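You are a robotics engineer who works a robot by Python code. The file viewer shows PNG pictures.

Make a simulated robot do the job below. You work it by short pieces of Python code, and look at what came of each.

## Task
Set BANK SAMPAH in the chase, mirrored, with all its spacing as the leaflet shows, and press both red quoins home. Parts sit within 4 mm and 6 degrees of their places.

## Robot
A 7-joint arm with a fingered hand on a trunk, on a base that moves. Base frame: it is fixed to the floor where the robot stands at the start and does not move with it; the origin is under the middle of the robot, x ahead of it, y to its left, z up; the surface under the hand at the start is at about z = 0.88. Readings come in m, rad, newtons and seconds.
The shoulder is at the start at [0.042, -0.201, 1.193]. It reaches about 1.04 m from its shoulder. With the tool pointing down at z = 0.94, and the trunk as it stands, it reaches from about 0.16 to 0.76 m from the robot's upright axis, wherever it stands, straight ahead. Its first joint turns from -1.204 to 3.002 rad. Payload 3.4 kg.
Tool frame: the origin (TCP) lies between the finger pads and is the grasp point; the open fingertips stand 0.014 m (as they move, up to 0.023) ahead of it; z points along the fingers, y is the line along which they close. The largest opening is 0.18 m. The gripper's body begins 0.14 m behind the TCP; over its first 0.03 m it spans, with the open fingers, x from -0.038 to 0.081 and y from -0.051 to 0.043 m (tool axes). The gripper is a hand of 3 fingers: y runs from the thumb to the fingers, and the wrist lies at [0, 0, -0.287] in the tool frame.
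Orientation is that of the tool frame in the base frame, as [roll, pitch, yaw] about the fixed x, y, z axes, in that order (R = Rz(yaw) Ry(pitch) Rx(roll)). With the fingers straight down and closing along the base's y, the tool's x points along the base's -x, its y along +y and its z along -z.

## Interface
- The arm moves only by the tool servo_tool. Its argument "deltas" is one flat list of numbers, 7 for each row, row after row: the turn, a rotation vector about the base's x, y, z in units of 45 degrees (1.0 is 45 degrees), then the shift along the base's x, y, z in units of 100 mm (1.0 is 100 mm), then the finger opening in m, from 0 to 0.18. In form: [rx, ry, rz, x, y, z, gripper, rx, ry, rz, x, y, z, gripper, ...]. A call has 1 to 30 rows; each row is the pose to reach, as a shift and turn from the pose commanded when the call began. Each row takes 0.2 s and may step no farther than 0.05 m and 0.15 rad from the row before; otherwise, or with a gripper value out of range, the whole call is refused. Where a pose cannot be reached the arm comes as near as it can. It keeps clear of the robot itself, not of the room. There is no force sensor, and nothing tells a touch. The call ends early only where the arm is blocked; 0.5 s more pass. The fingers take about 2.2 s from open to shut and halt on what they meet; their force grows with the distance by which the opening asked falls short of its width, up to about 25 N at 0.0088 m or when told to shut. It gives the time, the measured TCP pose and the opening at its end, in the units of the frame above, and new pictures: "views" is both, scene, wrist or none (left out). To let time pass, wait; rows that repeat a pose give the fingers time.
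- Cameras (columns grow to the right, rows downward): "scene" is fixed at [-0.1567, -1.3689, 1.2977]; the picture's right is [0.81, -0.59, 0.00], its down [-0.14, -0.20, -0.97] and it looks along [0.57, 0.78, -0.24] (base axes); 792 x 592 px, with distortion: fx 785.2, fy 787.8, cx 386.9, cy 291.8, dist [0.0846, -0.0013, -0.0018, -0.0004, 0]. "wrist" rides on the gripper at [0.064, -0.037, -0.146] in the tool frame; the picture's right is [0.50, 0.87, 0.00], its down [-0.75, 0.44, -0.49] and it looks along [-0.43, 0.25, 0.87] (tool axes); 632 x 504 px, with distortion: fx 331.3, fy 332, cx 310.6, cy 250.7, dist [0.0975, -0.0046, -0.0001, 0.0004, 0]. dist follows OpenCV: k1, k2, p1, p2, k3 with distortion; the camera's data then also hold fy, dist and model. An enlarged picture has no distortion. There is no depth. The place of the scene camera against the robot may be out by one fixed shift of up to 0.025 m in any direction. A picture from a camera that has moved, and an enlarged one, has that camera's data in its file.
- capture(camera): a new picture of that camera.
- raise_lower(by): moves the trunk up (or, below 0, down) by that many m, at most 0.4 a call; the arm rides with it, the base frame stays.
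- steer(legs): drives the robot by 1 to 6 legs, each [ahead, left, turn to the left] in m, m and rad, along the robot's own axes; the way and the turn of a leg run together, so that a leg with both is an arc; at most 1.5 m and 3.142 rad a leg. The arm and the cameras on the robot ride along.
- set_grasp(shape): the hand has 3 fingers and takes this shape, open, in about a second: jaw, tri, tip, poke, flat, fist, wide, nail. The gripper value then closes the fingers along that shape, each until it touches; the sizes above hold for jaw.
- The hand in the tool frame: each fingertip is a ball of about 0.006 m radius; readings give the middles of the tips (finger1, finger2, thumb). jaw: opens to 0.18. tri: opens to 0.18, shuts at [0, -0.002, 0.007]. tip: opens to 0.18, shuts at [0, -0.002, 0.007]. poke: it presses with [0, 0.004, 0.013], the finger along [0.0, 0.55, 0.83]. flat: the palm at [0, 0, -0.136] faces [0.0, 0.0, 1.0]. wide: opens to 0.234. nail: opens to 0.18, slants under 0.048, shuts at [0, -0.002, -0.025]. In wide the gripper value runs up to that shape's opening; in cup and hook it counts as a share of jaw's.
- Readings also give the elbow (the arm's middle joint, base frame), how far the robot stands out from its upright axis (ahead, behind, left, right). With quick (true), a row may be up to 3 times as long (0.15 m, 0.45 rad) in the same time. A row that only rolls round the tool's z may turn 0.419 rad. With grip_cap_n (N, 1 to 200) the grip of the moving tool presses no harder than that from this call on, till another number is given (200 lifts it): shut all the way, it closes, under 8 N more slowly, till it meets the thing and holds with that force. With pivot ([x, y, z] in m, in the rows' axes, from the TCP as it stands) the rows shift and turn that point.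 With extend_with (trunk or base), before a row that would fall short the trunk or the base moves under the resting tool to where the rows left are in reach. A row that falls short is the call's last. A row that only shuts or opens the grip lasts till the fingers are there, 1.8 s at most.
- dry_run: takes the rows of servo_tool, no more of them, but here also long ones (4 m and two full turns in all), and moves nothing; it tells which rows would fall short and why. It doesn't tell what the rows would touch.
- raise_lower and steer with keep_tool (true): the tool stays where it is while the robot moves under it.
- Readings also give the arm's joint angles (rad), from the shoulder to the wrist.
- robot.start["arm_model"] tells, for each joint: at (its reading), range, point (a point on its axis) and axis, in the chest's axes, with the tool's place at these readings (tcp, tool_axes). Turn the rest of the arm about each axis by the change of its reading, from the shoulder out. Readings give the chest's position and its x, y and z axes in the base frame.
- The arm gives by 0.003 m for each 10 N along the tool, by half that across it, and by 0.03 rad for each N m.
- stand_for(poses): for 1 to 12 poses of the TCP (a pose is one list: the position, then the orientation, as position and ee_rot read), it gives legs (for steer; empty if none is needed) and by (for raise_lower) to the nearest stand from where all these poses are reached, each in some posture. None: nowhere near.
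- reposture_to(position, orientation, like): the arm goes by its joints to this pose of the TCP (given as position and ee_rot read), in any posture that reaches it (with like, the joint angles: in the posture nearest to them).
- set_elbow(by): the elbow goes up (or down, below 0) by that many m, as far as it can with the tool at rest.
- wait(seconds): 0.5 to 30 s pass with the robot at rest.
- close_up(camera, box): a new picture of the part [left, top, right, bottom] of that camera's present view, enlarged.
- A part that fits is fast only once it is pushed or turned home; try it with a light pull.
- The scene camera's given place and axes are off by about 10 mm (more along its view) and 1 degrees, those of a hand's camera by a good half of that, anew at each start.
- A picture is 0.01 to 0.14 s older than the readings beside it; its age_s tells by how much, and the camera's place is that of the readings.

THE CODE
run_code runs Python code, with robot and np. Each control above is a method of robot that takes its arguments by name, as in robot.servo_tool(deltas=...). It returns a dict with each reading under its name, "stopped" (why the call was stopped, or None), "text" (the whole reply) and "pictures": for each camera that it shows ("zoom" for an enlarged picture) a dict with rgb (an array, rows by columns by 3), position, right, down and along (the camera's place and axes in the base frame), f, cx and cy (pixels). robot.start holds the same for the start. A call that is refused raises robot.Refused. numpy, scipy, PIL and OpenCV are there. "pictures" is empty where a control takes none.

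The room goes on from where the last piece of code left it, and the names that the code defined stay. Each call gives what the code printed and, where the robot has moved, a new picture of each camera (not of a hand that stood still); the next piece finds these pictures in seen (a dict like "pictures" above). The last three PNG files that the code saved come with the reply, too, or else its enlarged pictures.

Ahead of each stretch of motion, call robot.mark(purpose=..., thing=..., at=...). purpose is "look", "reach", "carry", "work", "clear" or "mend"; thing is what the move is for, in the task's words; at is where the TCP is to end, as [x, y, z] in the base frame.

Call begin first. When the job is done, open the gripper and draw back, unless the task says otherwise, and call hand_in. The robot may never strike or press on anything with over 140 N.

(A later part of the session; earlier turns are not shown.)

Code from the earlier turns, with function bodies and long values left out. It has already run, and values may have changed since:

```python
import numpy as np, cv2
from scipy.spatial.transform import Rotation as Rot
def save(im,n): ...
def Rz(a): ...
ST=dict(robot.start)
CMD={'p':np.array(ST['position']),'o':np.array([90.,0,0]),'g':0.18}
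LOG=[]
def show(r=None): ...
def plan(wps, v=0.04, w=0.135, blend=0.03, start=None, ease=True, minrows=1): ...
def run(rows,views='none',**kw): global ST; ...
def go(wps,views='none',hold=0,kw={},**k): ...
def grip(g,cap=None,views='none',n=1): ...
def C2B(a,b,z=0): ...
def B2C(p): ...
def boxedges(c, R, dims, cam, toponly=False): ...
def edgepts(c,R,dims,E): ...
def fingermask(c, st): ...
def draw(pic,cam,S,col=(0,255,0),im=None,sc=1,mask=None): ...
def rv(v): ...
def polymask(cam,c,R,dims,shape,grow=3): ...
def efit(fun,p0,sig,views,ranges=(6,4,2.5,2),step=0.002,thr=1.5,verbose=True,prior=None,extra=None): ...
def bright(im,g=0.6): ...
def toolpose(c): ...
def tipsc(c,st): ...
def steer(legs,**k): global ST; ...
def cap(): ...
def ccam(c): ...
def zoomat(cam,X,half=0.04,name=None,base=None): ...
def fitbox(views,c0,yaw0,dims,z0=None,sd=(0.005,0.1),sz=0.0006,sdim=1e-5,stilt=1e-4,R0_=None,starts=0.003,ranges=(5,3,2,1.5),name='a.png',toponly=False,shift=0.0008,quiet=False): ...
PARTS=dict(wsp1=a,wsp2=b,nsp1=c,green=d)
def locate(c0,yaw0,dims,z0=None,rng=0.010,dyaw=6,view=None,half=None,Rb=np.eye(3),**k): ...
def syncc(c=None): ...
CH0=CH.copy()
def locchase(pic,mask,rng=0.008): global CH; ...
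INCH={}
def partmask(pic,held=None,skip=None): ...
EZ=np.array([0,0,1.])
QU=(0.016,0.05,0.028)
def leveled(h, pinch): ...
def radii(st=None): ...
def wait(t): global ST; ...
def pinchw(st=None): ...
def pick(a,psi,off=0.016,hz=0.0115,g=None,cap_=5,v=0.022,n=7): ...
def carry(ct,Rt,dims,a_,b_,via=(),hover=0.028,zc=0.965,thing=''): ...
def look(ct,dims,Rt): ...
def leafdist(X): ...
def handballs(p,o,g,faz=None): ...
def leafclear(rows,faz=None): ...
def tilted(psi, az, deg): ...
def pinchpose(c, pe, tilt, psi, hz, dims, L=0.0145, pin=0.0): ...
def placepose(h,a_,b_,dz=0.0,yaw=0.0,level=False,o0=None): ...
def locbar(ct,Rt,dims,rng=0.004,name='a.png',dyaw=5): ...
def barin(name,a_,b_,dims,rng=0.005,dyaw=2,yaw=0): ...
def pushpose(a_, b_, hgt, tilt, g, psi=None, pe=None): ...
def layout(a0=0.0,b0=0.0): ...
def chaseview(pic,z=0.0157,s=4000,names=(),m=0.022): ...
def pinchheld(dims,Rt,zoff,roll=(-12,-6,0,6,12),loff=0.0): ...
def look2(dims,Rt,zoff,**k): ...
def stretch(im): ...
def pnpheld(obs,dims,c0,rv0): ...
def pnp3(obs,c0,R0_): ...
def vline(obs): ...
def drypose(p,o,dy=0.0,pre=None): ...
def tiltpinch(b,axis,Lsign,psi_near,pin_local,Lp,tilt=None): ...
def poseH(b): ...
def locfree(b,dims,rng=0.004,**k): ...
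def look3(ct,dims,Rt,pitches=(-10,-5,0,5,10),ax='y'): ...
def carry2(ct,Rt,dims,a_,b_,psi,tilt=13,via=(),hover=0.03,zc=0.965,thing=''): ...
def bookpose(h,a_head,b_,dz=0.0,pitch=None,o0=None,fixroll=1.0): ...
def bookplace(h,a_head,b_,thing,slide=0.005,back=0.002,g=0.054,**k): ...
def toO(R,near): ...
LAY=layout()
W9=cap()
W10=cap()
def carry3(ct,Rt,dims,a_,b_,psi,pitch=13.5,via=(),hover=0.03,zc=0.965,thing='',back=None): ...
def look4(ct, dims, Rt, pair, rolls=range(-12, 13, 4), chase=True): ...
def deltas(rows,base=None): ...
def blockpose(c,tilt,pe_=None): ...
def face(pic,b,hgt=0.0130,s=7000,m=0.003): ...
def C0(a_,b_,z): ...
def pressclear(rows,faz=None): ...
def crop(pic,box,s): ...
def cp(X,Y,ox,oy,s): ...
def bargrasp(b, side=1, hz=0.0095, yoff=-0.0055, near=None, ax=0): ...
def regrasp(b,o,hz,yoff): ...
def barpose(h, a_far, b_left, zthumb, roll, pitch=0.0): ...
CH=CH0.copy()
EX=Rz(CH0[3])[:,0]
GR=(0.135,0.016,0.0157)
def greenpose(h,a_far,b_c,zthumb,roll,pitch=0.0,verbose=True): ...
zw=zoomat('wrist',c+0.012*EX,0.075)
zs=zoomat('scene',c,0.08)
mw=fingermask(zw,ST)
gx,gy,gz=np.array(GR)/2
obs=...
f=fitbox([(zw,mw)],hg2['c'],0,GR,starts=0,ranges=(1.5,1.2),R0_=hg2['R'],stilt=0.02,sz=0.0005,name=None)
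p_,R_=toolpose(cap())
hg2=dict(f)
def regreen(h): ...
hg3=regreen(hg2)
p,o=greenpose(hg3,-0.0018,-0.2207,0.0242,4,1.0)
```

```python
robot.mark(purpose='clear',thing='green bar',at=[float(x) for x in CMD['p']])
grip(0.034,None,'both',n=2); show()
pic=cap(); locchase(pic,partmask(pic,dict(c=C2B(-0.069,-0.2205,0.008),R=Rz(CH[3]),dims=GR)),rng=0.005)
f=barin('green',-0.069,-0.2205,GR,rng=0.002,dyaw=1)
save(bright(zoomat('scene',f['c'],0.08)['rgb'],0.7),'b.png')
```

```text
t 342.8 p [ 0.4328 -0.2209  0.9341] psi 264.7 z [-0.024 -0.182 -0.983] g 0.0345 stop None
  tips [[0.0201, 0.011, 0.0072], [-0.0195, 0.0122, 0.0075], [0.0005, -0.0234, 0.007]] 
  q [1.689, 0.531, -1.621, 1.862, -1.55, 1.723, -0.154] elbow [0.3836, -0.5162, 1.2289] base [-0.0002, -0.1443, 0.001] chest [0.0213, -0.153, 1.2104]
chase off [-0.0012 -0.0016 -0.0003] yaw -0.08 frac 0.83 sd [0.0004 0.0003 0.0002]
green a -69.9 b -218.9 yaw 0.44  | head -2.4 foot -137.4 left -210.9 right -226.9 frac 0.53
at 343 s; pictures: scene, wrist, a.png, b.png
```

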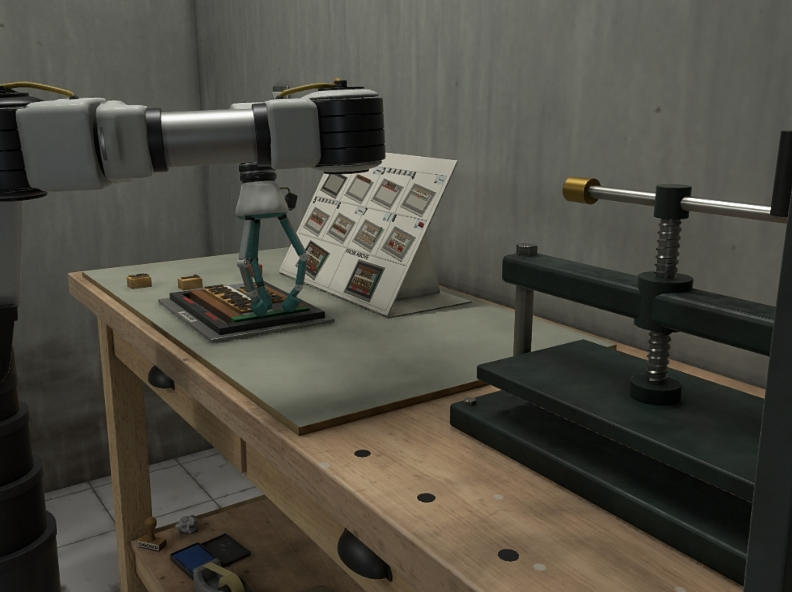

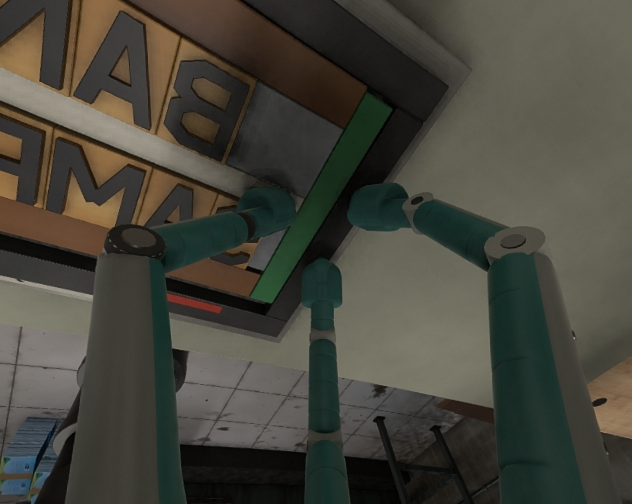

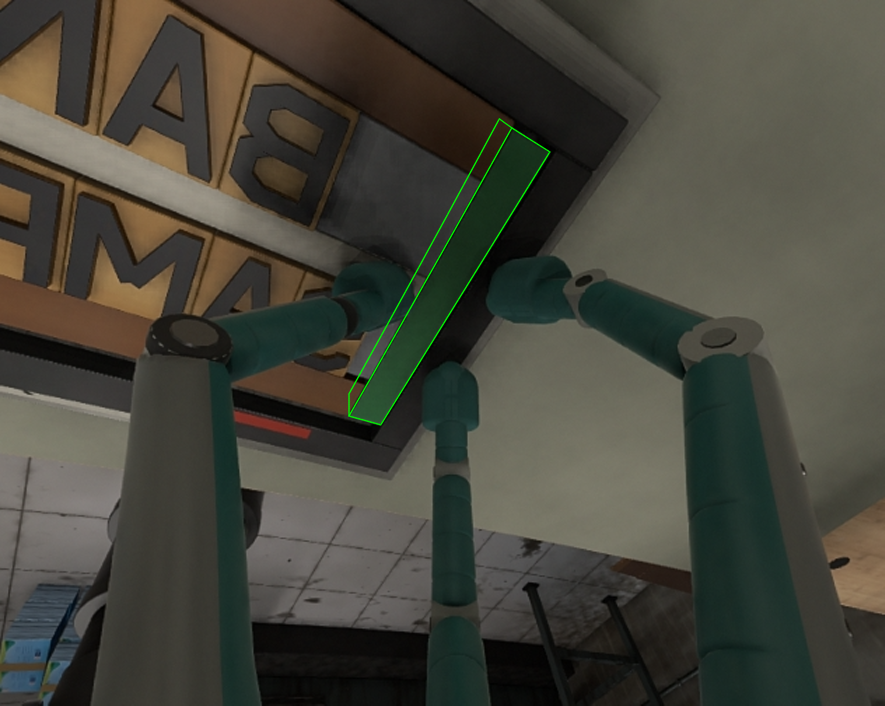

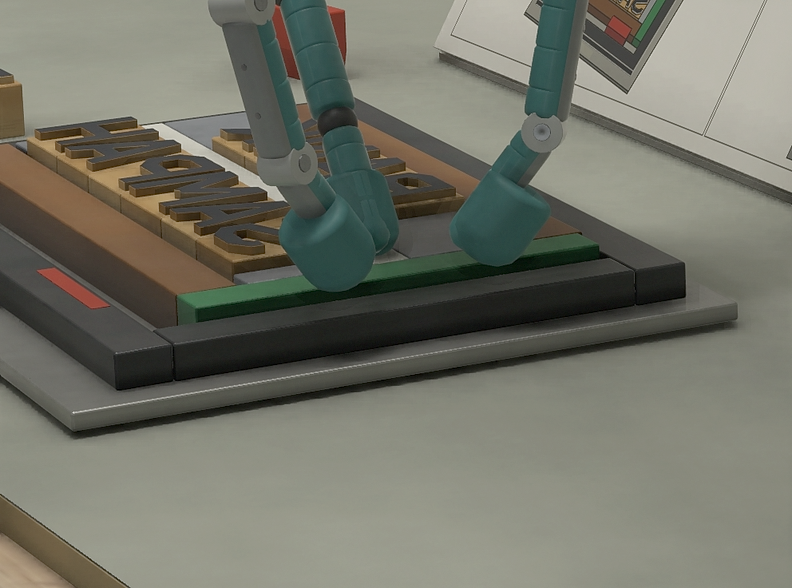

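```python
INCH['green']=(-0.0695,-0.2200,0,GR); CH0[[0,1,3]]=(CH0[[0,1,3]]+CH[[0,1,3]])/2
for i in [71,72,79,84,93,97,99,100,102,103,106,108,110,114,115,116,117,120]:
    r=LOG[i]; print(i,np.round(r['position'],3),r['robot x, y, heading'],r['joint angles'],r['elbow'],r['chest position'],r['trunk travel left (down, up)'])
print(PARTS['Q1']['c'],PARTS['Q2']['c'])
z1=zoomat('scene',PARTS['Q1']['c'],0.04); save(bright(z1['rgb'],0.7),'a.png')
save(np.concatenate([crop(W10,[110,130,230,250],5),crop(W9,[140,110,260,230],5)],1),'b.png')
```

```text
71 [0.416 0.079 0.976] [0.0039, 0.1795, -0.001] [2.002, 0.585, -1.866, 1.984, -1.389, 1.564, 0.787] [0.3546, -0.2052, 1.3249] [0.0214, 0.1757, 1.2099] [-0.321, 0.221]
72 [0.415 0.214 0.976] [0.0008, 0.3098, 0.001] [2.0, 0.583, -1.864, 1.979, -1.386, 1.564, 0.784] [0.3543, -0.0773, 1.3262] [0.0219, 0.3081, 1.2108] [-0.318, 0.225]
79 [0.6   0.318 0.966] [0.0008, 0.3098, 0.001] [1.892, 0.307, -1.88, 1.267, -1.264, 1.436, 1.827] [0.4038, 0.0241, 1.2948] [0.0231, 0.3081, 1.2072] [-0.312, 0.23]
84 [ 0.397 -0.067  0.924] [0.0008, 0.3098, 0.001] [1.836, 1.665, -1.784, 2.171, -1.67, 1.344, -2.061] [0.0309, -0.2737, 1.2065] [0.0176, 0.3042, 1.2164] [-0.322, 0.22]
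93 [0.401 0.321 0.964] [0.0008, 0.3098, 0.001] [1.662, 0.454, -1.506, 1.923, -1.518, 1.642, 1.494] [0.3949, -0.0313, 1.229] [0.0203, 0.3084, 1.2151] [-0.322, 0.22]
97 [ 0.398 -0.134  0.926] [0.0008, 0.3098, 0.001] [1.45, 1.782, -1.422, 2.009, -1.497, 1.267, 1.78] [-0.0121, -0.2746, 1.2189] [0.0206, 0.3039, 1.2063] [-0.321, 0.221]
99 [0.761 0.302 0.966] [0.0008, 0.3098, 0.001] [1.672, 0.115, -1.424, 0.628, -1.724, 1.555, 0.403] [0.4255, 0.0965, 1.2215] [0.0254, 0.3085, 1.2021] [-0.312, 0.23]
100 [0.77  0.303 0.914] [0.0008, 0.3098, 0.001] [1.611, 0.084, -1.443, 0.555, -1.744, 1.485, 0.349] [0.4257, 0.1096, 1.1969] [0.0255, 0.3087, 1.2021] [-0.308, 0.234]
102 [ 0.395 -0.164  0.954] [0.0008, 0.3098, 0.001] [1.531, 1.733, -1.332, 2.105, -1.719, 1.517, 1.991] [0.009, -0.2748, 1.2107] [0.0222, 0.3043, 1.1994] [-0.308, 0.234]
103 [ 0.397 -0.155  0.929] [0.0008, 0.3098, 0.001] [1.491, 1.735, -1.374, 2.11, -1.735, 1.428, 2.012] [0.009, -0.2748, 1.2107] [0.0221, 0.3043, 1.1994] [-0.308, 0.234]
106 [0.51  0.42  0.954] [0.0008, 0.3097, 0.001] [1.799, -0.159, -1.801, 1.0, -1.393, 1.859, -0.234] [0.4111, 0.2015, 1.26] [0.0227, 0.3107, 1.2041] [-0.308, 0.234]
108 [0.518 0.437 0.894] [0.0008, 0.3098, 0.001] [1.73, -0.298, -1.902, 0.901, -1.503, 1.819, -0.468] [0.3956, 0.2536, 1.2302] [0.0229, 0.3114, 1.2037] [-0.308, 0.234]
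110 [0.52  0.321 0.922] [0.0008, 0.3098, 0.001] [1.162, 0.883, -1.325, 1.682, -1.042, 0.939, -1.164] [0.2823, -0.1665, 1.0875] [0.0217, 0.3047, 1.2033] [-0.308, 0.234]
114 [0.52  0.324 0.92 ] [0.0008, 0.3098, 0.001] [1.571, 0.672, -1.552, 1.693, -1.403, 1.222, -0.623] [0.3602, -0.1031, 1.1828] [0.0242, 0.3063, 1.2016] [-0.308, 0.234]
115 [0.397 0.291 0.968] [0.0007, 0.3098, 0.001] [1.689, 0.901, -1.52, 2.3, -1.656, 1.187, -0.148] [0.3018, -0.1707, 1.2172] [0.0229, 0.3056, 1.2024] [-0.308, 0.234]
116 [ 0.396 -0.169  0.967] [0.0023, -0.1467, 0.002] [1.689, 0.897, -1.52, 2.304, -1.663, 1.19, -0.141] [0.3018, -0.6284, 1.215] [0.021, -0.1527, 1.2026] [-0.309, 0.233]
117 [ 0.396 -0.166  0.93 ] [0.0023, -0.1463, 0.002] [1.606, 0.913, -1.55, 2.293, -1.726, 1.126, -0.182] [0.2967, -0.6361, 1.1961] [0.0208, -0.1527, 1.2027] [-0.309, 0.233]
120 [ 0.562 -0.578  0.961] [0.0023, -0.1464, 0.004] [1.728, 1.314, -1.548, 1.765, -1.798, 1.463, -1.203] [0.167, -0.7128, 1.2142] [0.021, -0.1542, 1.2032] [-0.309, 0.233]
[0.5772 0.1395 0.908 ] [0.8487 0.3447 0.9081]
at 343 s; pictures: a.png, b.png
```

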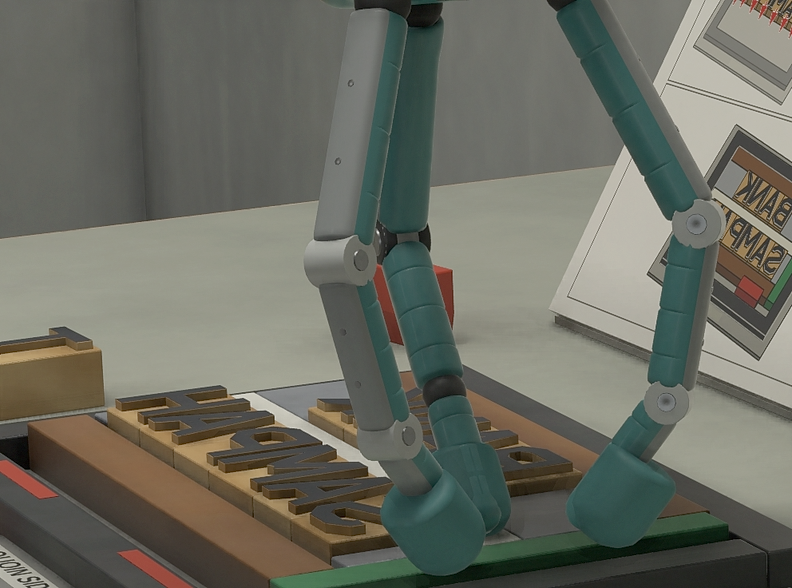

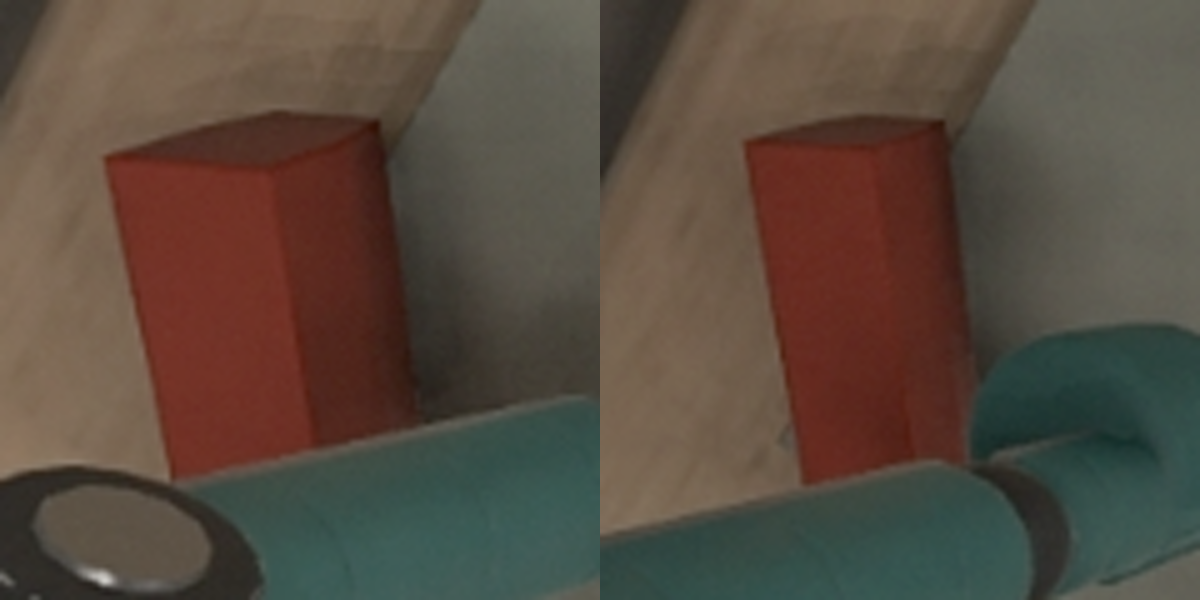

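```python
print([j['range'] for j in robot.start['arm_model']['joints']] if 'joints' in robot.start['arm_model'] else robot.start['arm_model'])
q1=PARTS['Q1']; pe=np.degrees(q1['yaw'])+180
pg,og=pinchpose(q1['c'],pe,15,pe,0.020,QU,L=0.0175); print(pg,og)
dy=0.310-ST['robot x, y, heading'][1]
syncc(); CMD['o']=toO(CMD['R'],266); s=CMD['p'].copy()
ph=np.array([0.545,pg[1]-dy,0.982])
first=plan([(s+[0,0,0.014],None,None)],v=0.008,ease=False); st=dict(p=first[-1,:3],o=first[-1,3:6],g=first[-1,6])
rows=np.r_[first,plan([(s+[0,0,0.05],None,None),(ph,og,0.072)],blend=0.025,start=st)]; print(len(rows)); leafclear(rows)
sw=np.array([np.r_[ph+[0,y,0],og,0.072] for y in np.linspace(0,dy,25)]); leafclear(sw,faz=45); leafclear([np.r_[pg,og,0.072]],faz=45)
```

```text
{'at': [2.0176, 0.51417, -1.41459, 1.4481, -1.27252, 1.93906, 2.58605], 'range': [[-1.15192, 2.96706], [-0.40143, 2.56563], [-2.56563, 2.56563], [0.03491, 2.51327], [-2.86234, 2.86234], [-2.00713, 2.00713], [-3.00197, 3.00197]], 'point': [[0.0157, -0.122, 0.0008], [0.0156, -0.197, 0.001], [0.1061, -0.2536, 0.045], [0.3291, -0.3581, 0.1587], [0.4052, -0.2868, 0.2141], [0.4609, -0.0599, 0.3044], [0.4651, -0.0602, 0.2496]], 'axis': [[-0.0003, -1.0, 0.0034], [0.4354, -0.0031, -0.9003], [0.7837, -0.4907, 0.3807], [-0.499, -0.1325, 0.8564], [0.463, 0.7946, 0.3927], [-0.8468, 0.5274, -0.0688], [0.0775, -0.0055, -0.997]], 'slides': [False, False, False, False, False, False, False], 'tcp': [0.4831, -0.0615, 0.0181], 'tool_axes': [[-0.997, -0.0001, -0.0775], [0.0004, 1.0, -0.0055], [0.0775, -0.0055, -0.997]]}
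[0.5921 0.1415 0.9255] [187.7284  15.       0.    ]
15
leaflet clearance (np.float64(0.0584), 'finger270', array([  0.545,  -0.313,   0.982, 187.728]))
leaflet clearance (np.float64(0.0584), 'finger270', array([  0.545,  -0.313,   0.982, 187.728]))
leaflet clearance (np.float64(0.0165), 'finger270', array([  0.592,   0.142,   0.926, 187.728]))
at 343 s; pictures: none, as the robot has not moved
```

```python
robot.mark(purpose='reach',thing='first red quoin',at=[float(x) for x in pg])
run(rows); steer([[0,float(dy),0]]); CMD['g']=0.072; show()
q1=locate(q1['c'][:2],q1['yaw'],QU,rng=0.006,toponly=True)
pic=cap(); save(pic['rgb'],'b.png')
```

```text
t 349.2 p [0.5468 0.1407 0.9813] psi 187.5 z [ 0.257  0.033 -0.966] g 0.0716 stop None
  tips [[0.0366, 0.0211, 0.0079], [-0.0371, 0.0206, 0.0066], [0.0003, -0.0423, 0.0071]] 
  q [1.714, 0.899, -1.524, 1.878, -1.684, 1.494, 0.848] elbow [0.297, -0.1749, 1.2376] base [-0.002, 0.3078, -0.004] chest [0.0205, 0.3008, 1.2141]
coarse 0.99 [-0.002 -0.002  0.   ] fit c [0.5756 0.1377 0.9079] yaw 7.6 tilt [-0. -0.] dims [0.016 0.05  0.028] frac 0.89 moved [ 0.0004  0.0002 -0.0001] shifts []
at 349 s; pictures: scene, wrist, a.png, b.png
```

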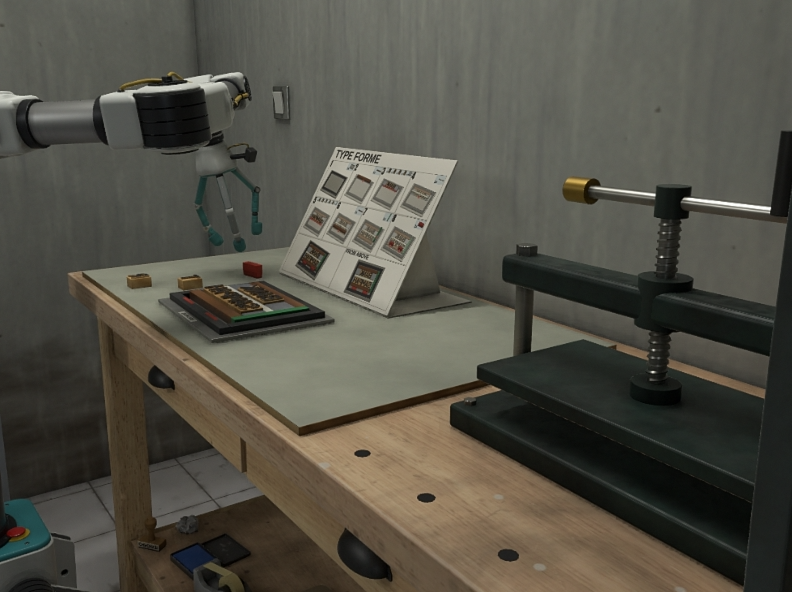

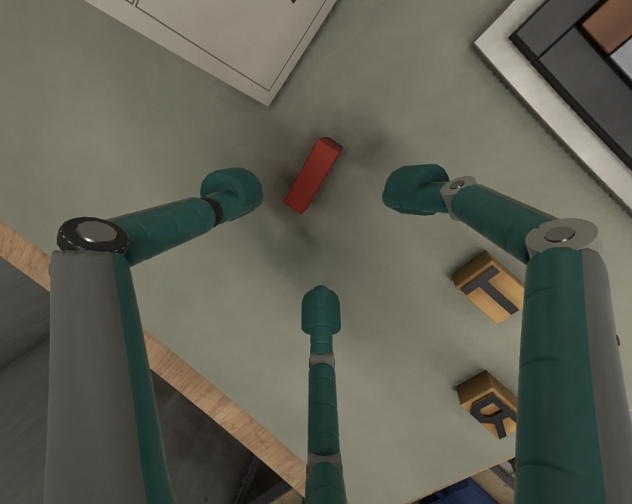

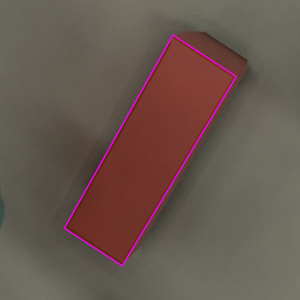

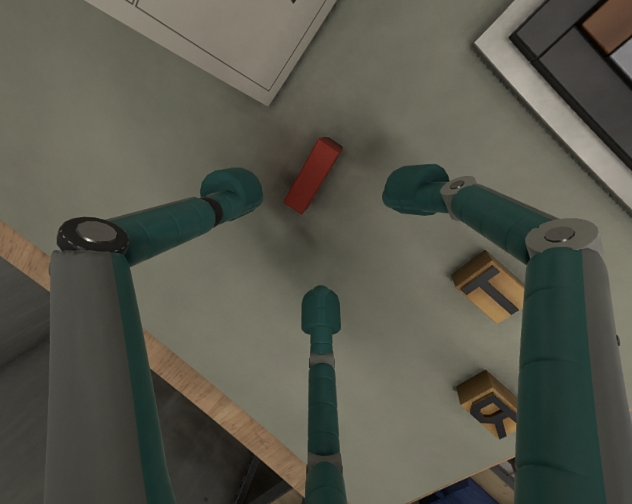

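```python
zq=zoomat('wrist',q1['c'],0.035); zs=zoomat('scene',q1['c'],0.03)
def qedges(c,R,campos,z1=0.0,wb=0.012,H=0.028,W=0.016,L=0.05):
    prof=np.array([(-W/2,H/2),(W/2,H/2),(W/2,z1),(wb/2,-H/2),(-wb/2,-H/2),(-W/2,z1)]); cl=(campos-c)@R; n=len(prof)
    def P(i,s): return np.array([prof[i%n,0],s*L/2,prof[i%n,1]])
    vis=[]
    for i in range(n):
        d=prof[(i+1)%n]-prof[i]; nr=np.array([-d[1],0,d[0]]); vis.append((cl-P(i,0))@nr>0)
    ve={s:(cl[1]*s>L/2) for s in(-1,1)}; E=[]
    for i in range(n):
        if (vis[i] or vis[i-1]) and not(i in(2,5) and vis[i] and vis[i-1]): E.append(((i,-1),(i,1)))
        for s in(-1,1):
            if vis[i] or ve[s]: E.append(((i,s),((i+1)%n,s)))
    return E
def qpts(c,R,E,z1=0.0,wb=0.012,H=0.028,W=0.016,L=0.05):
    prof=np.array([(-W/2,H/2),(W/2,H/2),(W/2,z1),(wb/2,-H/2),(-wb/2,-H/2),(-W/2,z1)])
    return np.array([[[prof[i,0],s*L/2,prof[i,1]] for i,s in e] for e in E])@R.T+c
views=[(zq,None),(zs,None)]; cams=[ccam(v[0]) for v in views]; Es=[qedges(q1['c'],q1['R'],cm['position']) for cm in cams]
def fun(p,i): return cams[i],qpts(p[:3]+(p[9:12] if i else 0),Rz(p[3]),Es[i],*p[4:9])
p=efit(fun,np.r_[q1['c'],q1['yaw'],0,0.012,0.028,0.016,0.05,0,0,0],[.002,.002,.001,.02,.005,.003,.001,.001,.001,.003,.003,.003],views,ranges=(4,3,2,1.5,1.2),step=0.001)
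print(p.round(4),efit.sd.round(4))
save(draw(zq,*fun(p,0),sc=1.2),'a.png'); save(draw(zs,*fun(p,1),sc=1),'b.png'); save(bright(zs['rgb'],0.7),'c.png')
```

```text
efit n [249, 277] score 471 frac 0.89
[ 0.5756  0.1377  0.9077  0.1317  0.0114  0.0132  0.0278  0.016   0.05    0.0007 -0.0008 -0.001 ] [0.0001 0.0003 0.0009 0.0037 0.0018 0.0006 0.0003 0.0001 0.0003 0.0013 0.0026 0.001 ]
at 349 s; pictures: a.png, b.png, c.png
```

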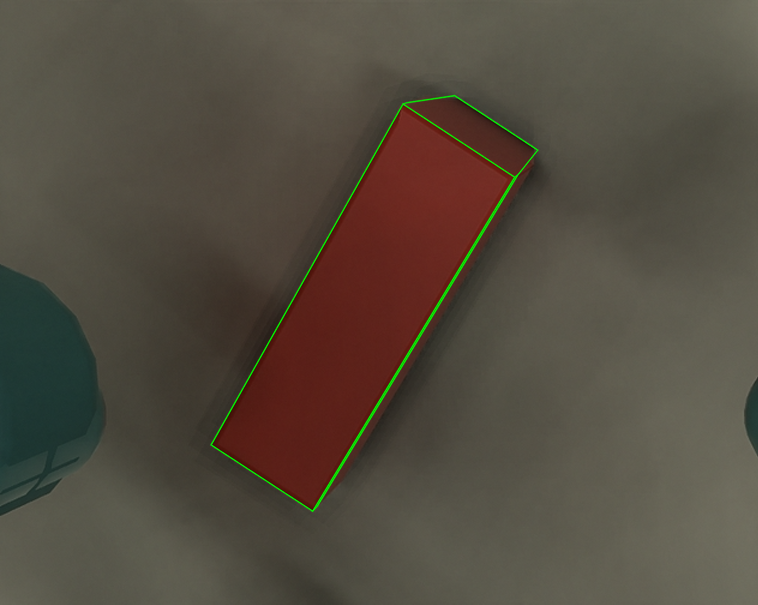

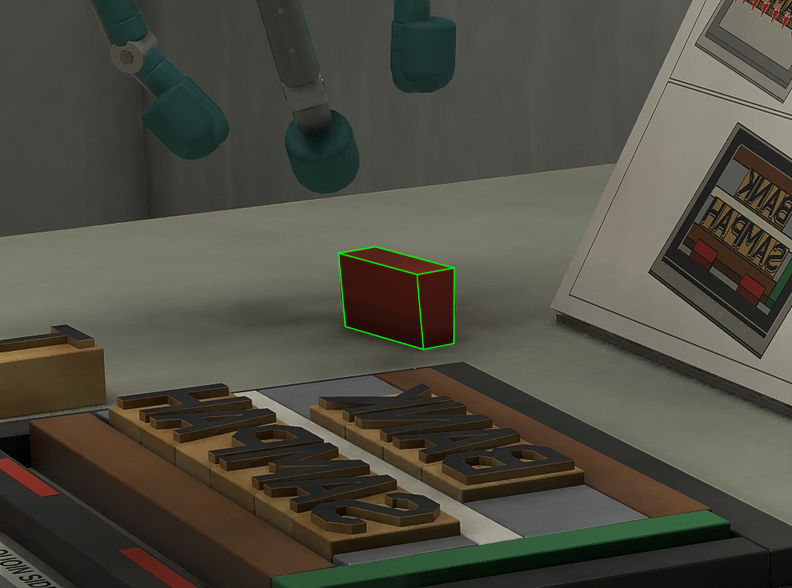

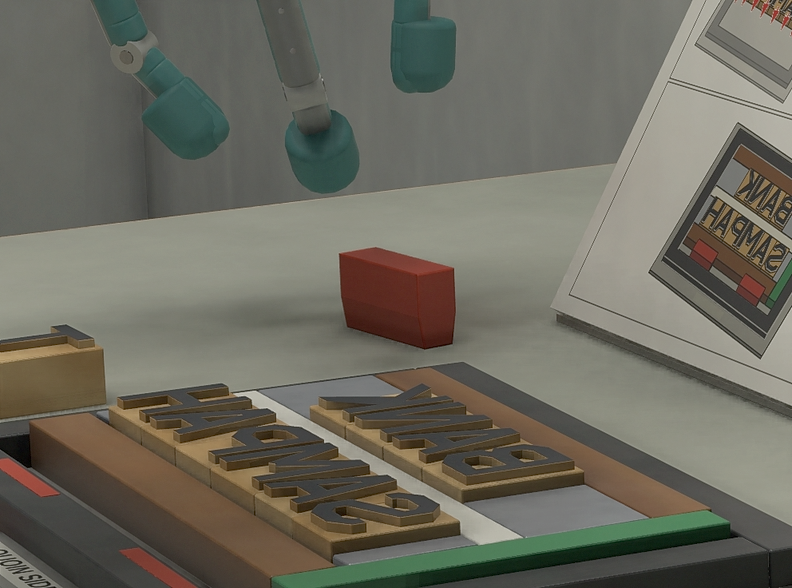

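```python
p=efit(fun,np.r_[q1['c'],q1['yaw'],-0.002,0.012,0.028,0.016,0.05,0.0007,-0.0008,-0.001],[.002,.002,.001,.02,.0005,.003,.0005,.0005,.0005,.003,.003,.003],views,ranges=(2,1.5,1.2),step=0.001); print(p.round(4))
QP=dict(z1=-0.002,wb=float(p[5]))
def locq(c,R,sp=0.002,sr=0.08,scene=True,name='a.png',half=0.045,ranges=(3,2,1.5,1.2),occl=None):
    zq=zoomat('wrist',c,half); m=fingermask(zq,ST)
    views=[(zq,m if occl is None else m|occl(zq))]
    if scene:
        zs=zoomat('scene',c,0.03); im=zs['rgb'].astype(int); red=((im[...,0]>1.5*im[...,1])&(im[...,0]>25)&(im[...,1]<1.35*im[...,2]+3)).astype(np.uint8)
        teal=((im[...,1]-im[...,0]>8)&(im[...,2]-im[...,0]>6)).astype(np.uint8)
        ms=(cv2.dilate(red,np.ones((7,7),np.uint8))==0)|(cv2.dilate(cv2.morphologyEx(teal,cv2.MORPH_OPEN,np.ones((3,3),np.uint8)),np.ones((11,11),np.uint8))>0)
        views.append((zs,ms if occl is None else ms|occl(zs)))
    cams=[ccam(v[0]) for v in views]; best=None
    for t in(0,-5,5):
      for dz in (0,-0.002):
        R1=R@Rot.from_euler('y',t,degrees=True).as_matrix(); Es=[qedges(c,R1,cm['position'],**QP) for cm in cams]
        fun=lambda p,i:(cams[i],qpts(p[:3]+(p[6:9] if i else 0),rv(p[3:6])@R1,Es[i],**QP))
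        p=efit(fun,np.r_[c+[0,0,dz],0,0,0,locq.sh],[sp]*3+[sr]*3+[0.0015,0.0015,0.0008],views,ranges=ranges,step=0.001,verbose=False)
        if best is None or efit.score>best[0]: best=(efit.score,efit.frac,p,R1,Es)
    _,fr,p,R1,Es=best; fun=lambda p,i:(cams[i],qpts(p[:3]+(p[6:9] if i else 0),rv(p[3:6])@R1,Es[i],**QP))
    h=dict(c=p[:3],R=rv(p[3:6])@R1,dims=np.array(QU),frac=fr); pt,Rt=toolpose(zq if False else cap()); h['ct']=(h['c']-pt)@Rt; h['Rt']=Rt.T@h['R']
    ims=[draw(views[0][0],*fun(p,0),sc=1)]
    if scene: ims.append(cv2.resize(draw(zs,*fun(p,1),sc=1)[126:462,186:606],(630,504),interpolation=cv2.INTER_CUBIC))
    if name: save(np.concatenate([i[:504] for i in ims],1),name)
    print('quoin frac %.2f'%fr,'c',h['c'].round(4),'euler',Rot.from_matrix(h['R']).as_euler('xyz',degrees=True).round(1),'scene shift',p[6:9].round(4),'\n tips in quoin',((tipsc(cap(),ST)-h['c'])@h['R']).round(4).tolist())
    return h
locq.sh=p[9:12].copy()
pe=np.degrees(q1['yaw'])+180; pg,og=pinchpose(q1['c'],pe,15,pe,0.0195,QU,L=0.0178)
syncc(); go([(pg+[-0.004,0,0.028],og,0.072),(pg,og,0.072)],v=0.022,blend=0.015); print('at',toolpose(cap())[0]-pg)
print('tips in quoin',((tipsc(cap(),ST)-q1['c'])@q1['R']).round(4).tolist())
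```

```text
efit n [257, 269] score 493 frac 0.94
[ 0.5755  0.1376  0.9078  0.1317 -0.002   0.012   0.028   0.016   0.0499  0.0007 -0.0009 -0.0012]
at [-0.0015  0.0014  0.0001]
tips in quoin [[-0.0045, -0.035, 0.0042], [-0.0041, 0.0387, 0.0053], [0.0567, 0.0012, 0.0212]]
at 351 s; pictures: scene, wrist
```

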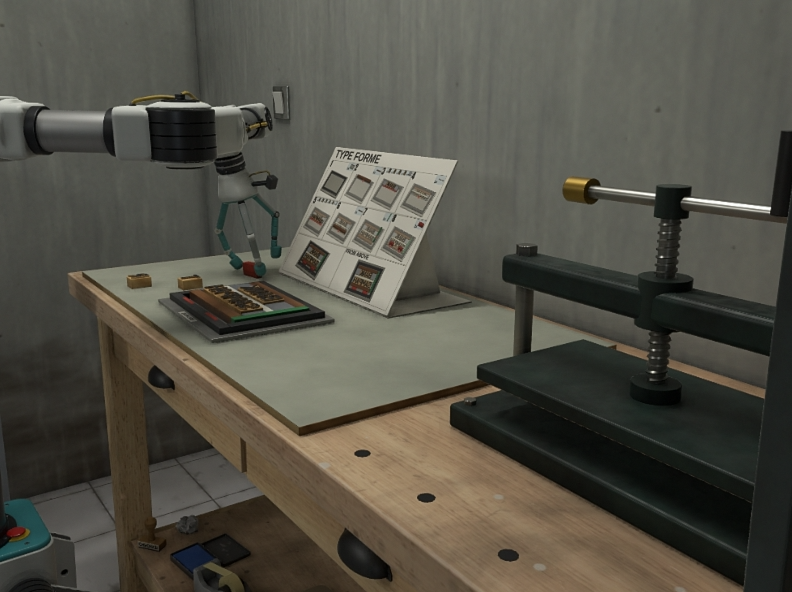

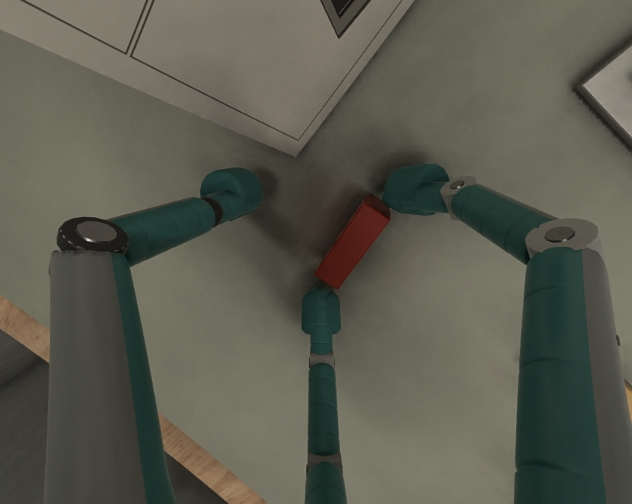

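```python
pc=CMD['p']+q1['R']@np.array([0.0008,-0.0016,0.0003])
run(np.array([np.r_[pc,og,0.067],np.r_[pc,og,0.062]]),grip_cap_n=5)
grip(0.0515,5,'both',n=5); show(); print('pinch',pinchw(),radii())
hq=locq(q1['c'],q1['R'])
```

```text
t 353.5 p [0.5912 0.1419 0.9252] psi 187.6 z [ 0.258  0.03  -0.966] g 0.052 stop None
  tips [[0.0296, 0.0167, 0.0074], [-0.03, 0.0167, 0.0085], [-0.0005, -0.032, 0.0067]] 
  q [1.623, 0.838, -1.552, 1.735, -1.761, 1.401, 0.777] elbow [0.3175, -0.1593, 1.2098] base [-0.002, 0.3083, -0.004] chest [0.0207, 0.3013, 1.2141]
pinch 0.0596 [0.034  0.0343 0.032 ]
quoin frac 0.80 c [0.5777 0.1386 0.9077] euler [0.  0.4 8.4] scene shift [ 0.0009 -0.0008 -0.001 ] 
 tips in quoin [[-0.001, -0.0281, 0.006], [0.0003, 0.0315, 0.0047], [0.0463, 0.0012, 0.0195]]
at 354 s; pictures: scene, wrist, a.png
```

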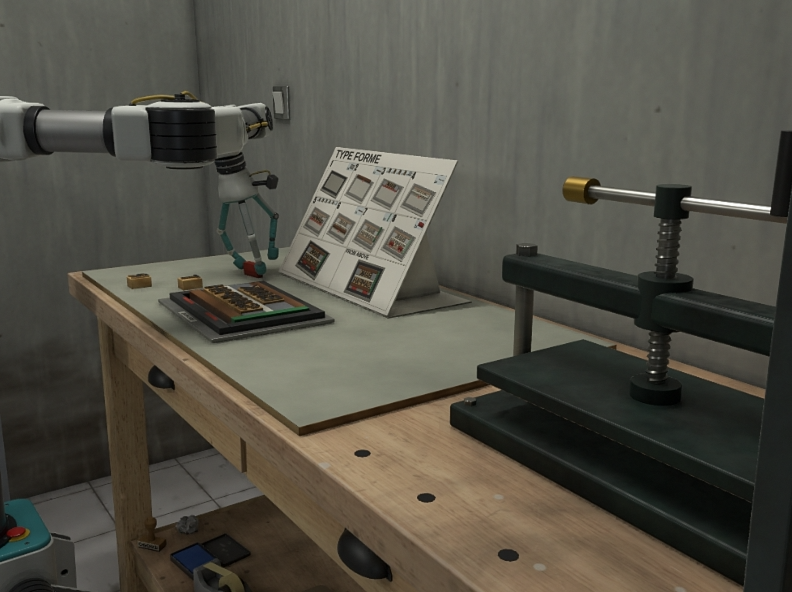

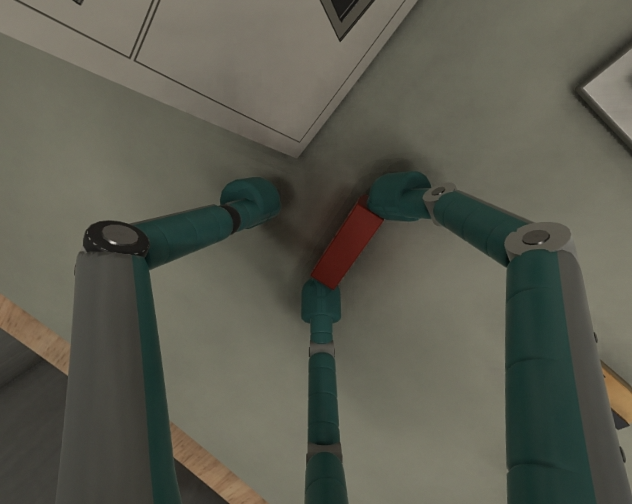

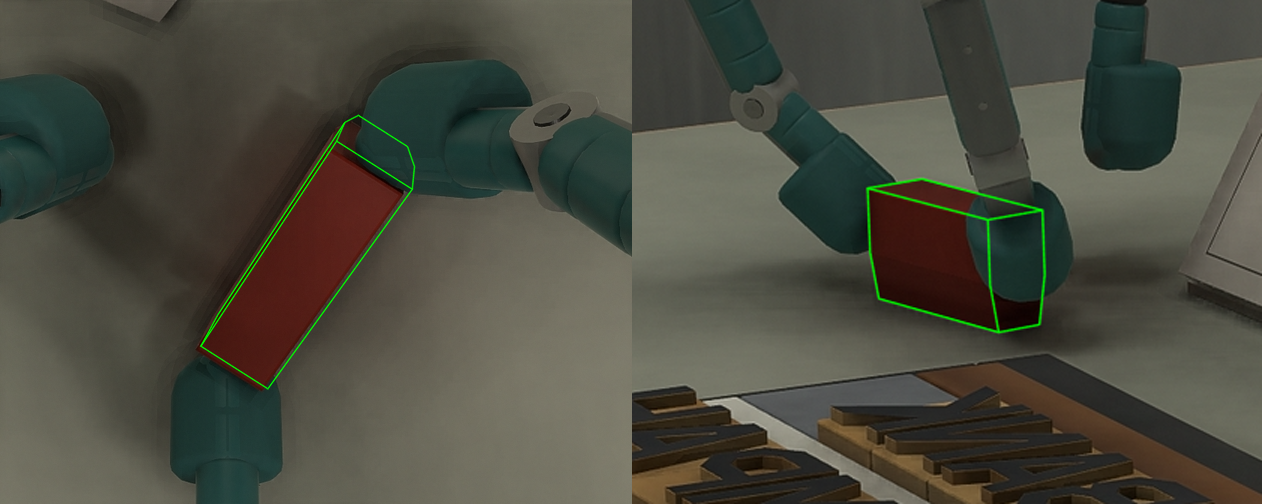

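```python
hq['c']=hq['c']+hq['R'][:,1]*0.0015; pt,Rt_=toolpose(cap()); hq['ct']=(hq['c']-pt)@Rt_
def qpose(h,a_,b_,zb,near=176,roll=0.0):
    R2=Rz(CH[3])@Rot.from_euler('y',roll,degrees=True).as_matrix()@h['Rt'].T
    c=C2B(a_,b_,zb)+(R2@h['Rt'])[:,2]*0.014
    return c-R2@h['ct'],toO(R2,near)
CH=CH0.copy(); p,o=qpose(hq,-0.1452,-0.175,0.0); print(p,o)
syncc(); CMD['o']=toO(CMD['R'],187); s=CMD['p'].copy(); o0=CMD['o'].copy()
first=plan([(s+[0,0,0.012],None,None)],v=0.006,ease=False); st=dict(p=first[-1,:3],o=first[-1,3:6],g=first[-1,6])
wp=[(s+[-0.01,0,0.056],None,None),(p+[0.004,0.006,0.052],o,None),(p+0.022*EZ,o,None)]
rows=np.r_[first,plan(wp,blend=[0.025,0.025],start=st,v=0.035)]; print(len(rows)); leafclear(rows,faz=20)
t=robot.dry_run(deltas=deltas(np.r_[rows,[np.r_[p,o,0.0515]]]))['text']; print(t); assert 'every row is in reach' in t
robot.mark(purpose='carry',thing='first red quoin',at=[float(x) for x in p])
run(rows,'both'); show()
pt,Rt_=toolpose(cap()); hq2=locq(pt+Rt_@hq['ct'],Rt_@hq['Rt'])
pic=cap(); locchase(pic,partmask(pic,hq2),rng=0.005); save(chaseview(pic,0.0157,names=list(LAY)[:18]),'b.png')
```

```text
[ 0.3757 -0.1676  0.9321] [174.6521  15.4098   0.2157]
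17
leaflet clearance (np.float64(0.0227), 'finger270', array([  0.591,   0.142,   0.929, 187.433]))
every row is in reach
fingertips at the last pose, as now bent (base frame): [[0.359, -0.197, 0.92], [0.364, -0.137, 0.92], [0.409, -0.171, 0.934]]
t 357.4 p [ 0.3753 -0.1677  0.9543] psi 174.7 z [ 0.265 -0.026 -0.964] g 0.0521 stop None
  tips [[0.0286, 0.0159, 0.0063], [-0.0285, 0.0165, 0.0065], [-0.0005, -0.032, 0.0067]] 
  q [1.662, 1.843, -1.513, 2.093, -1.632, 1.4, 0.342] elbow [-0.0391, -0.2696, 1.2134] base [-0.0021, 0.3083, -0.004] chest [0.0163, 0.2996, 1.2128]
quoin frac 0.89 c [ 0.3629 -0.1671  0.9373] euler [ 0.1  1.7 -4.1] scene shift [ 0.0002 -0.0001 -0.0008] 
 tips in quoin [[-0.0016, -0.0299, 0.0071], [-0.0009, 0.0272, 0.0067], [0.0449, -0.0018, 0.0209]]
chase off [ 0.0002 -0.0003 -0.0003] yaw -0.01 frac 0.63 sd [0.0004 0.0003 0.0002]
at 357 s; pictures: scene, wrist, a.png, b.png
```

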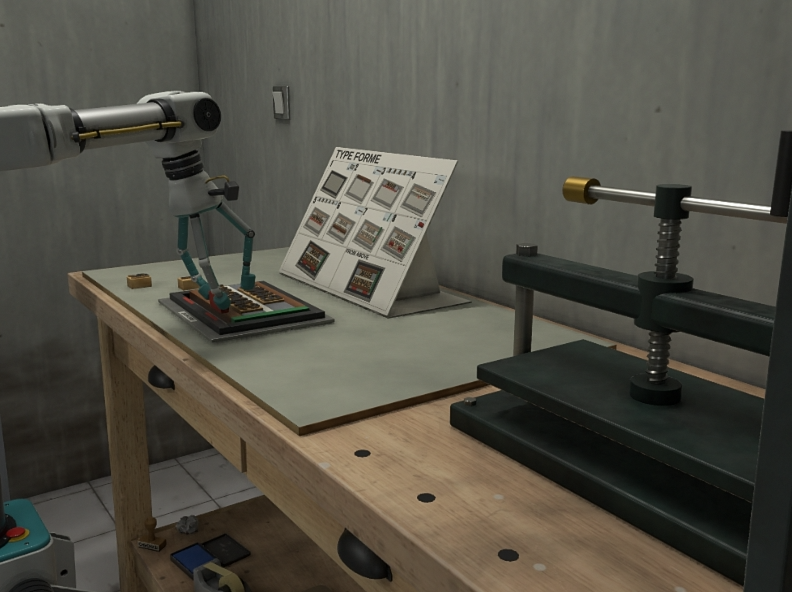

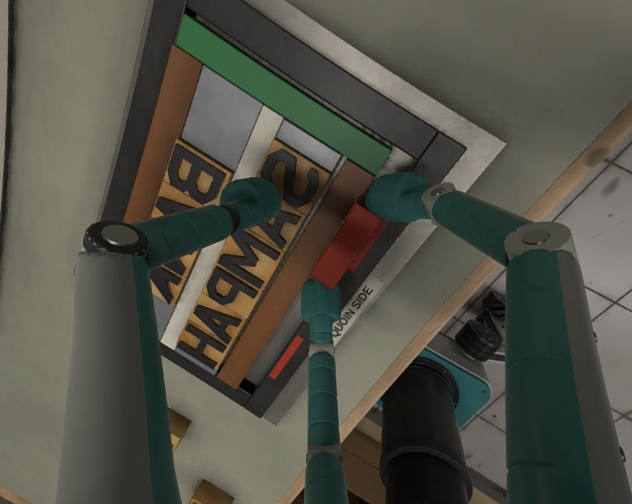

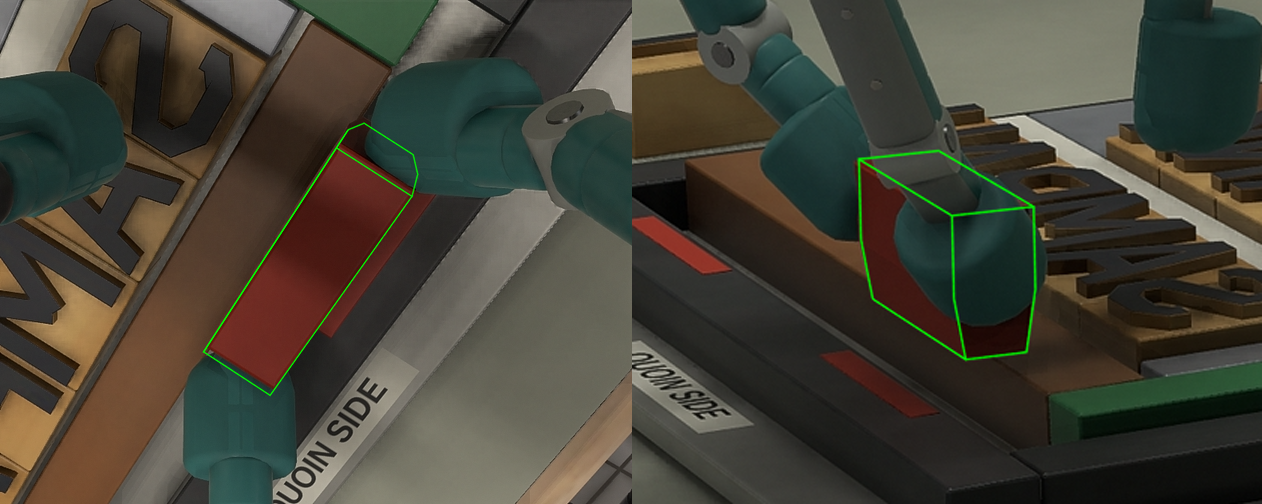

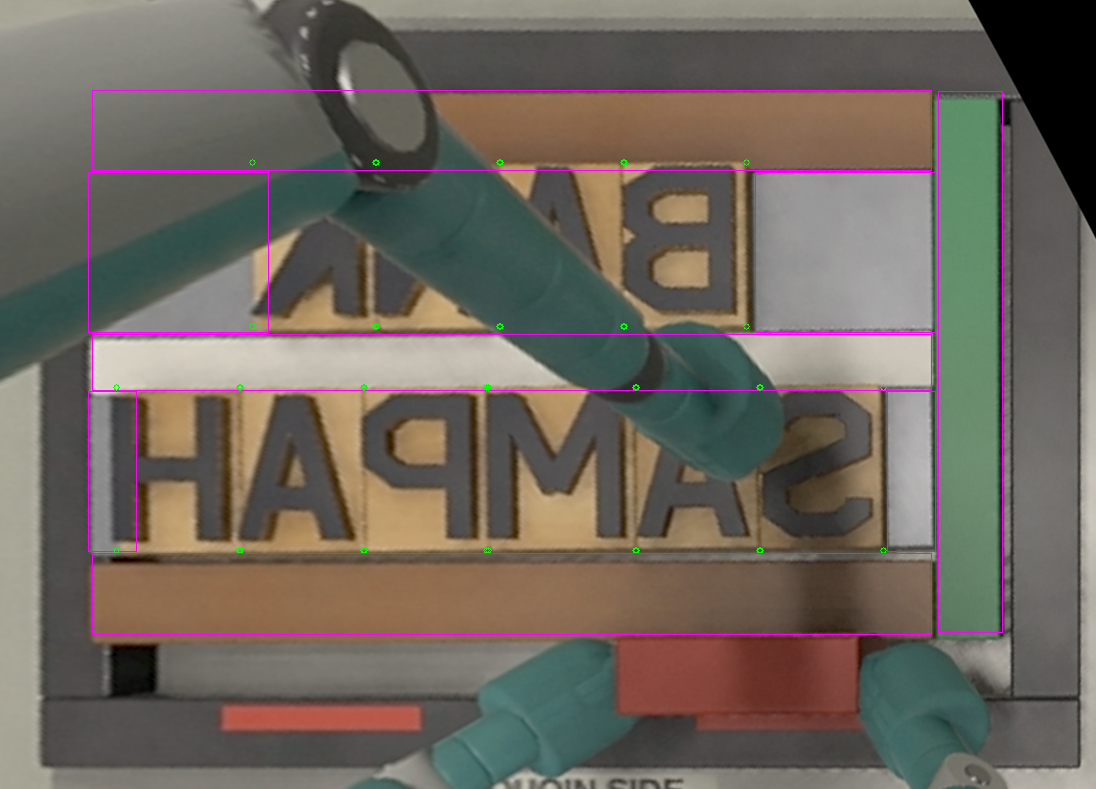

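```python
def occ(z):
    cam=ccam(z); sh=z['rgb'].shape[:2]; m=np.zeros(sh,bool)
    if cam['position'][1]<-1.2:
        m|=polymask(cam,C2B(-0.1622,-0.115,0.0058),Rz(CH[3]),(0.0176,0.266,0.0116),sh,3)
        m|=polymask(cam,C2B(-0.0767,-0.239,0.0058),Rz(CH[3]),(0.1534,0.0176,0.0116),sh,3)
    return m
def qstate(h,**k):
    pt,Rt_=toolpose(cap()); h2=locq(pt+Rt_@h['ct'],Rt_@h['Rt'],occl=occ,sp=0.001,sr=0.05,**k)
    pic=cap(); locchase(pic,partmask(pic,h2),rng=0.004)
    print('tip centre',B2C(h2['c']-0.014*h2['R'][:,2]).round(4),'top centre',B2C(h2['c']+0.014*h2['R'][:,2]).round(4),'euler',Rot.from_matrix(Rz(-CH[3])@h2['R']).as_euler('xyz',degrees=True).round(1))
    return h2
hq2['c']=hq2['c']-hq2['R'][:,1]*0.0004; pt,Rt_=toolpose(cap()); hq2['ct']=(hq2['c']-pt)@Rt_
print('tip centre now',B2C(hq2['c']-0.014*hq2['R'][:,2]).round(4))
p,o=qpose(hq2,-0.1462,-0.175,0.0128); syncc(); CMD['o']=toO(CMD['R'],176)
go([(p,o,None)],v=0.006,views='both'); hq3=qstate(hq2)
```

```text
tip centre now [-0.1449 -0.1758  0.0229]
quoin frac 0.69 c [ 0.3607 -0.1665  0.9241] euler [-0.5  0.9 -2.6] scene shift [-0.     -0.0005 -0.0012] 
 tips in quoin [[-0.0025, -0.0297, 0.0075], [-0.0004, 0.0274, 0.0074], [0.0445, -0.0028, 0.022]]
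chase off [-0.001  -0.0001 -0.0016] yaw 0.07 frac 0.65 sd [0.0004 0.0003 0.0002]
tip centre [-0.146  -0.1751  0.0111] top centre [-0.1455 -0.1749  0.0391] euler [-0.5  0.9  1.7]
at 359 s; pictures: scene, wrist, a.png
```

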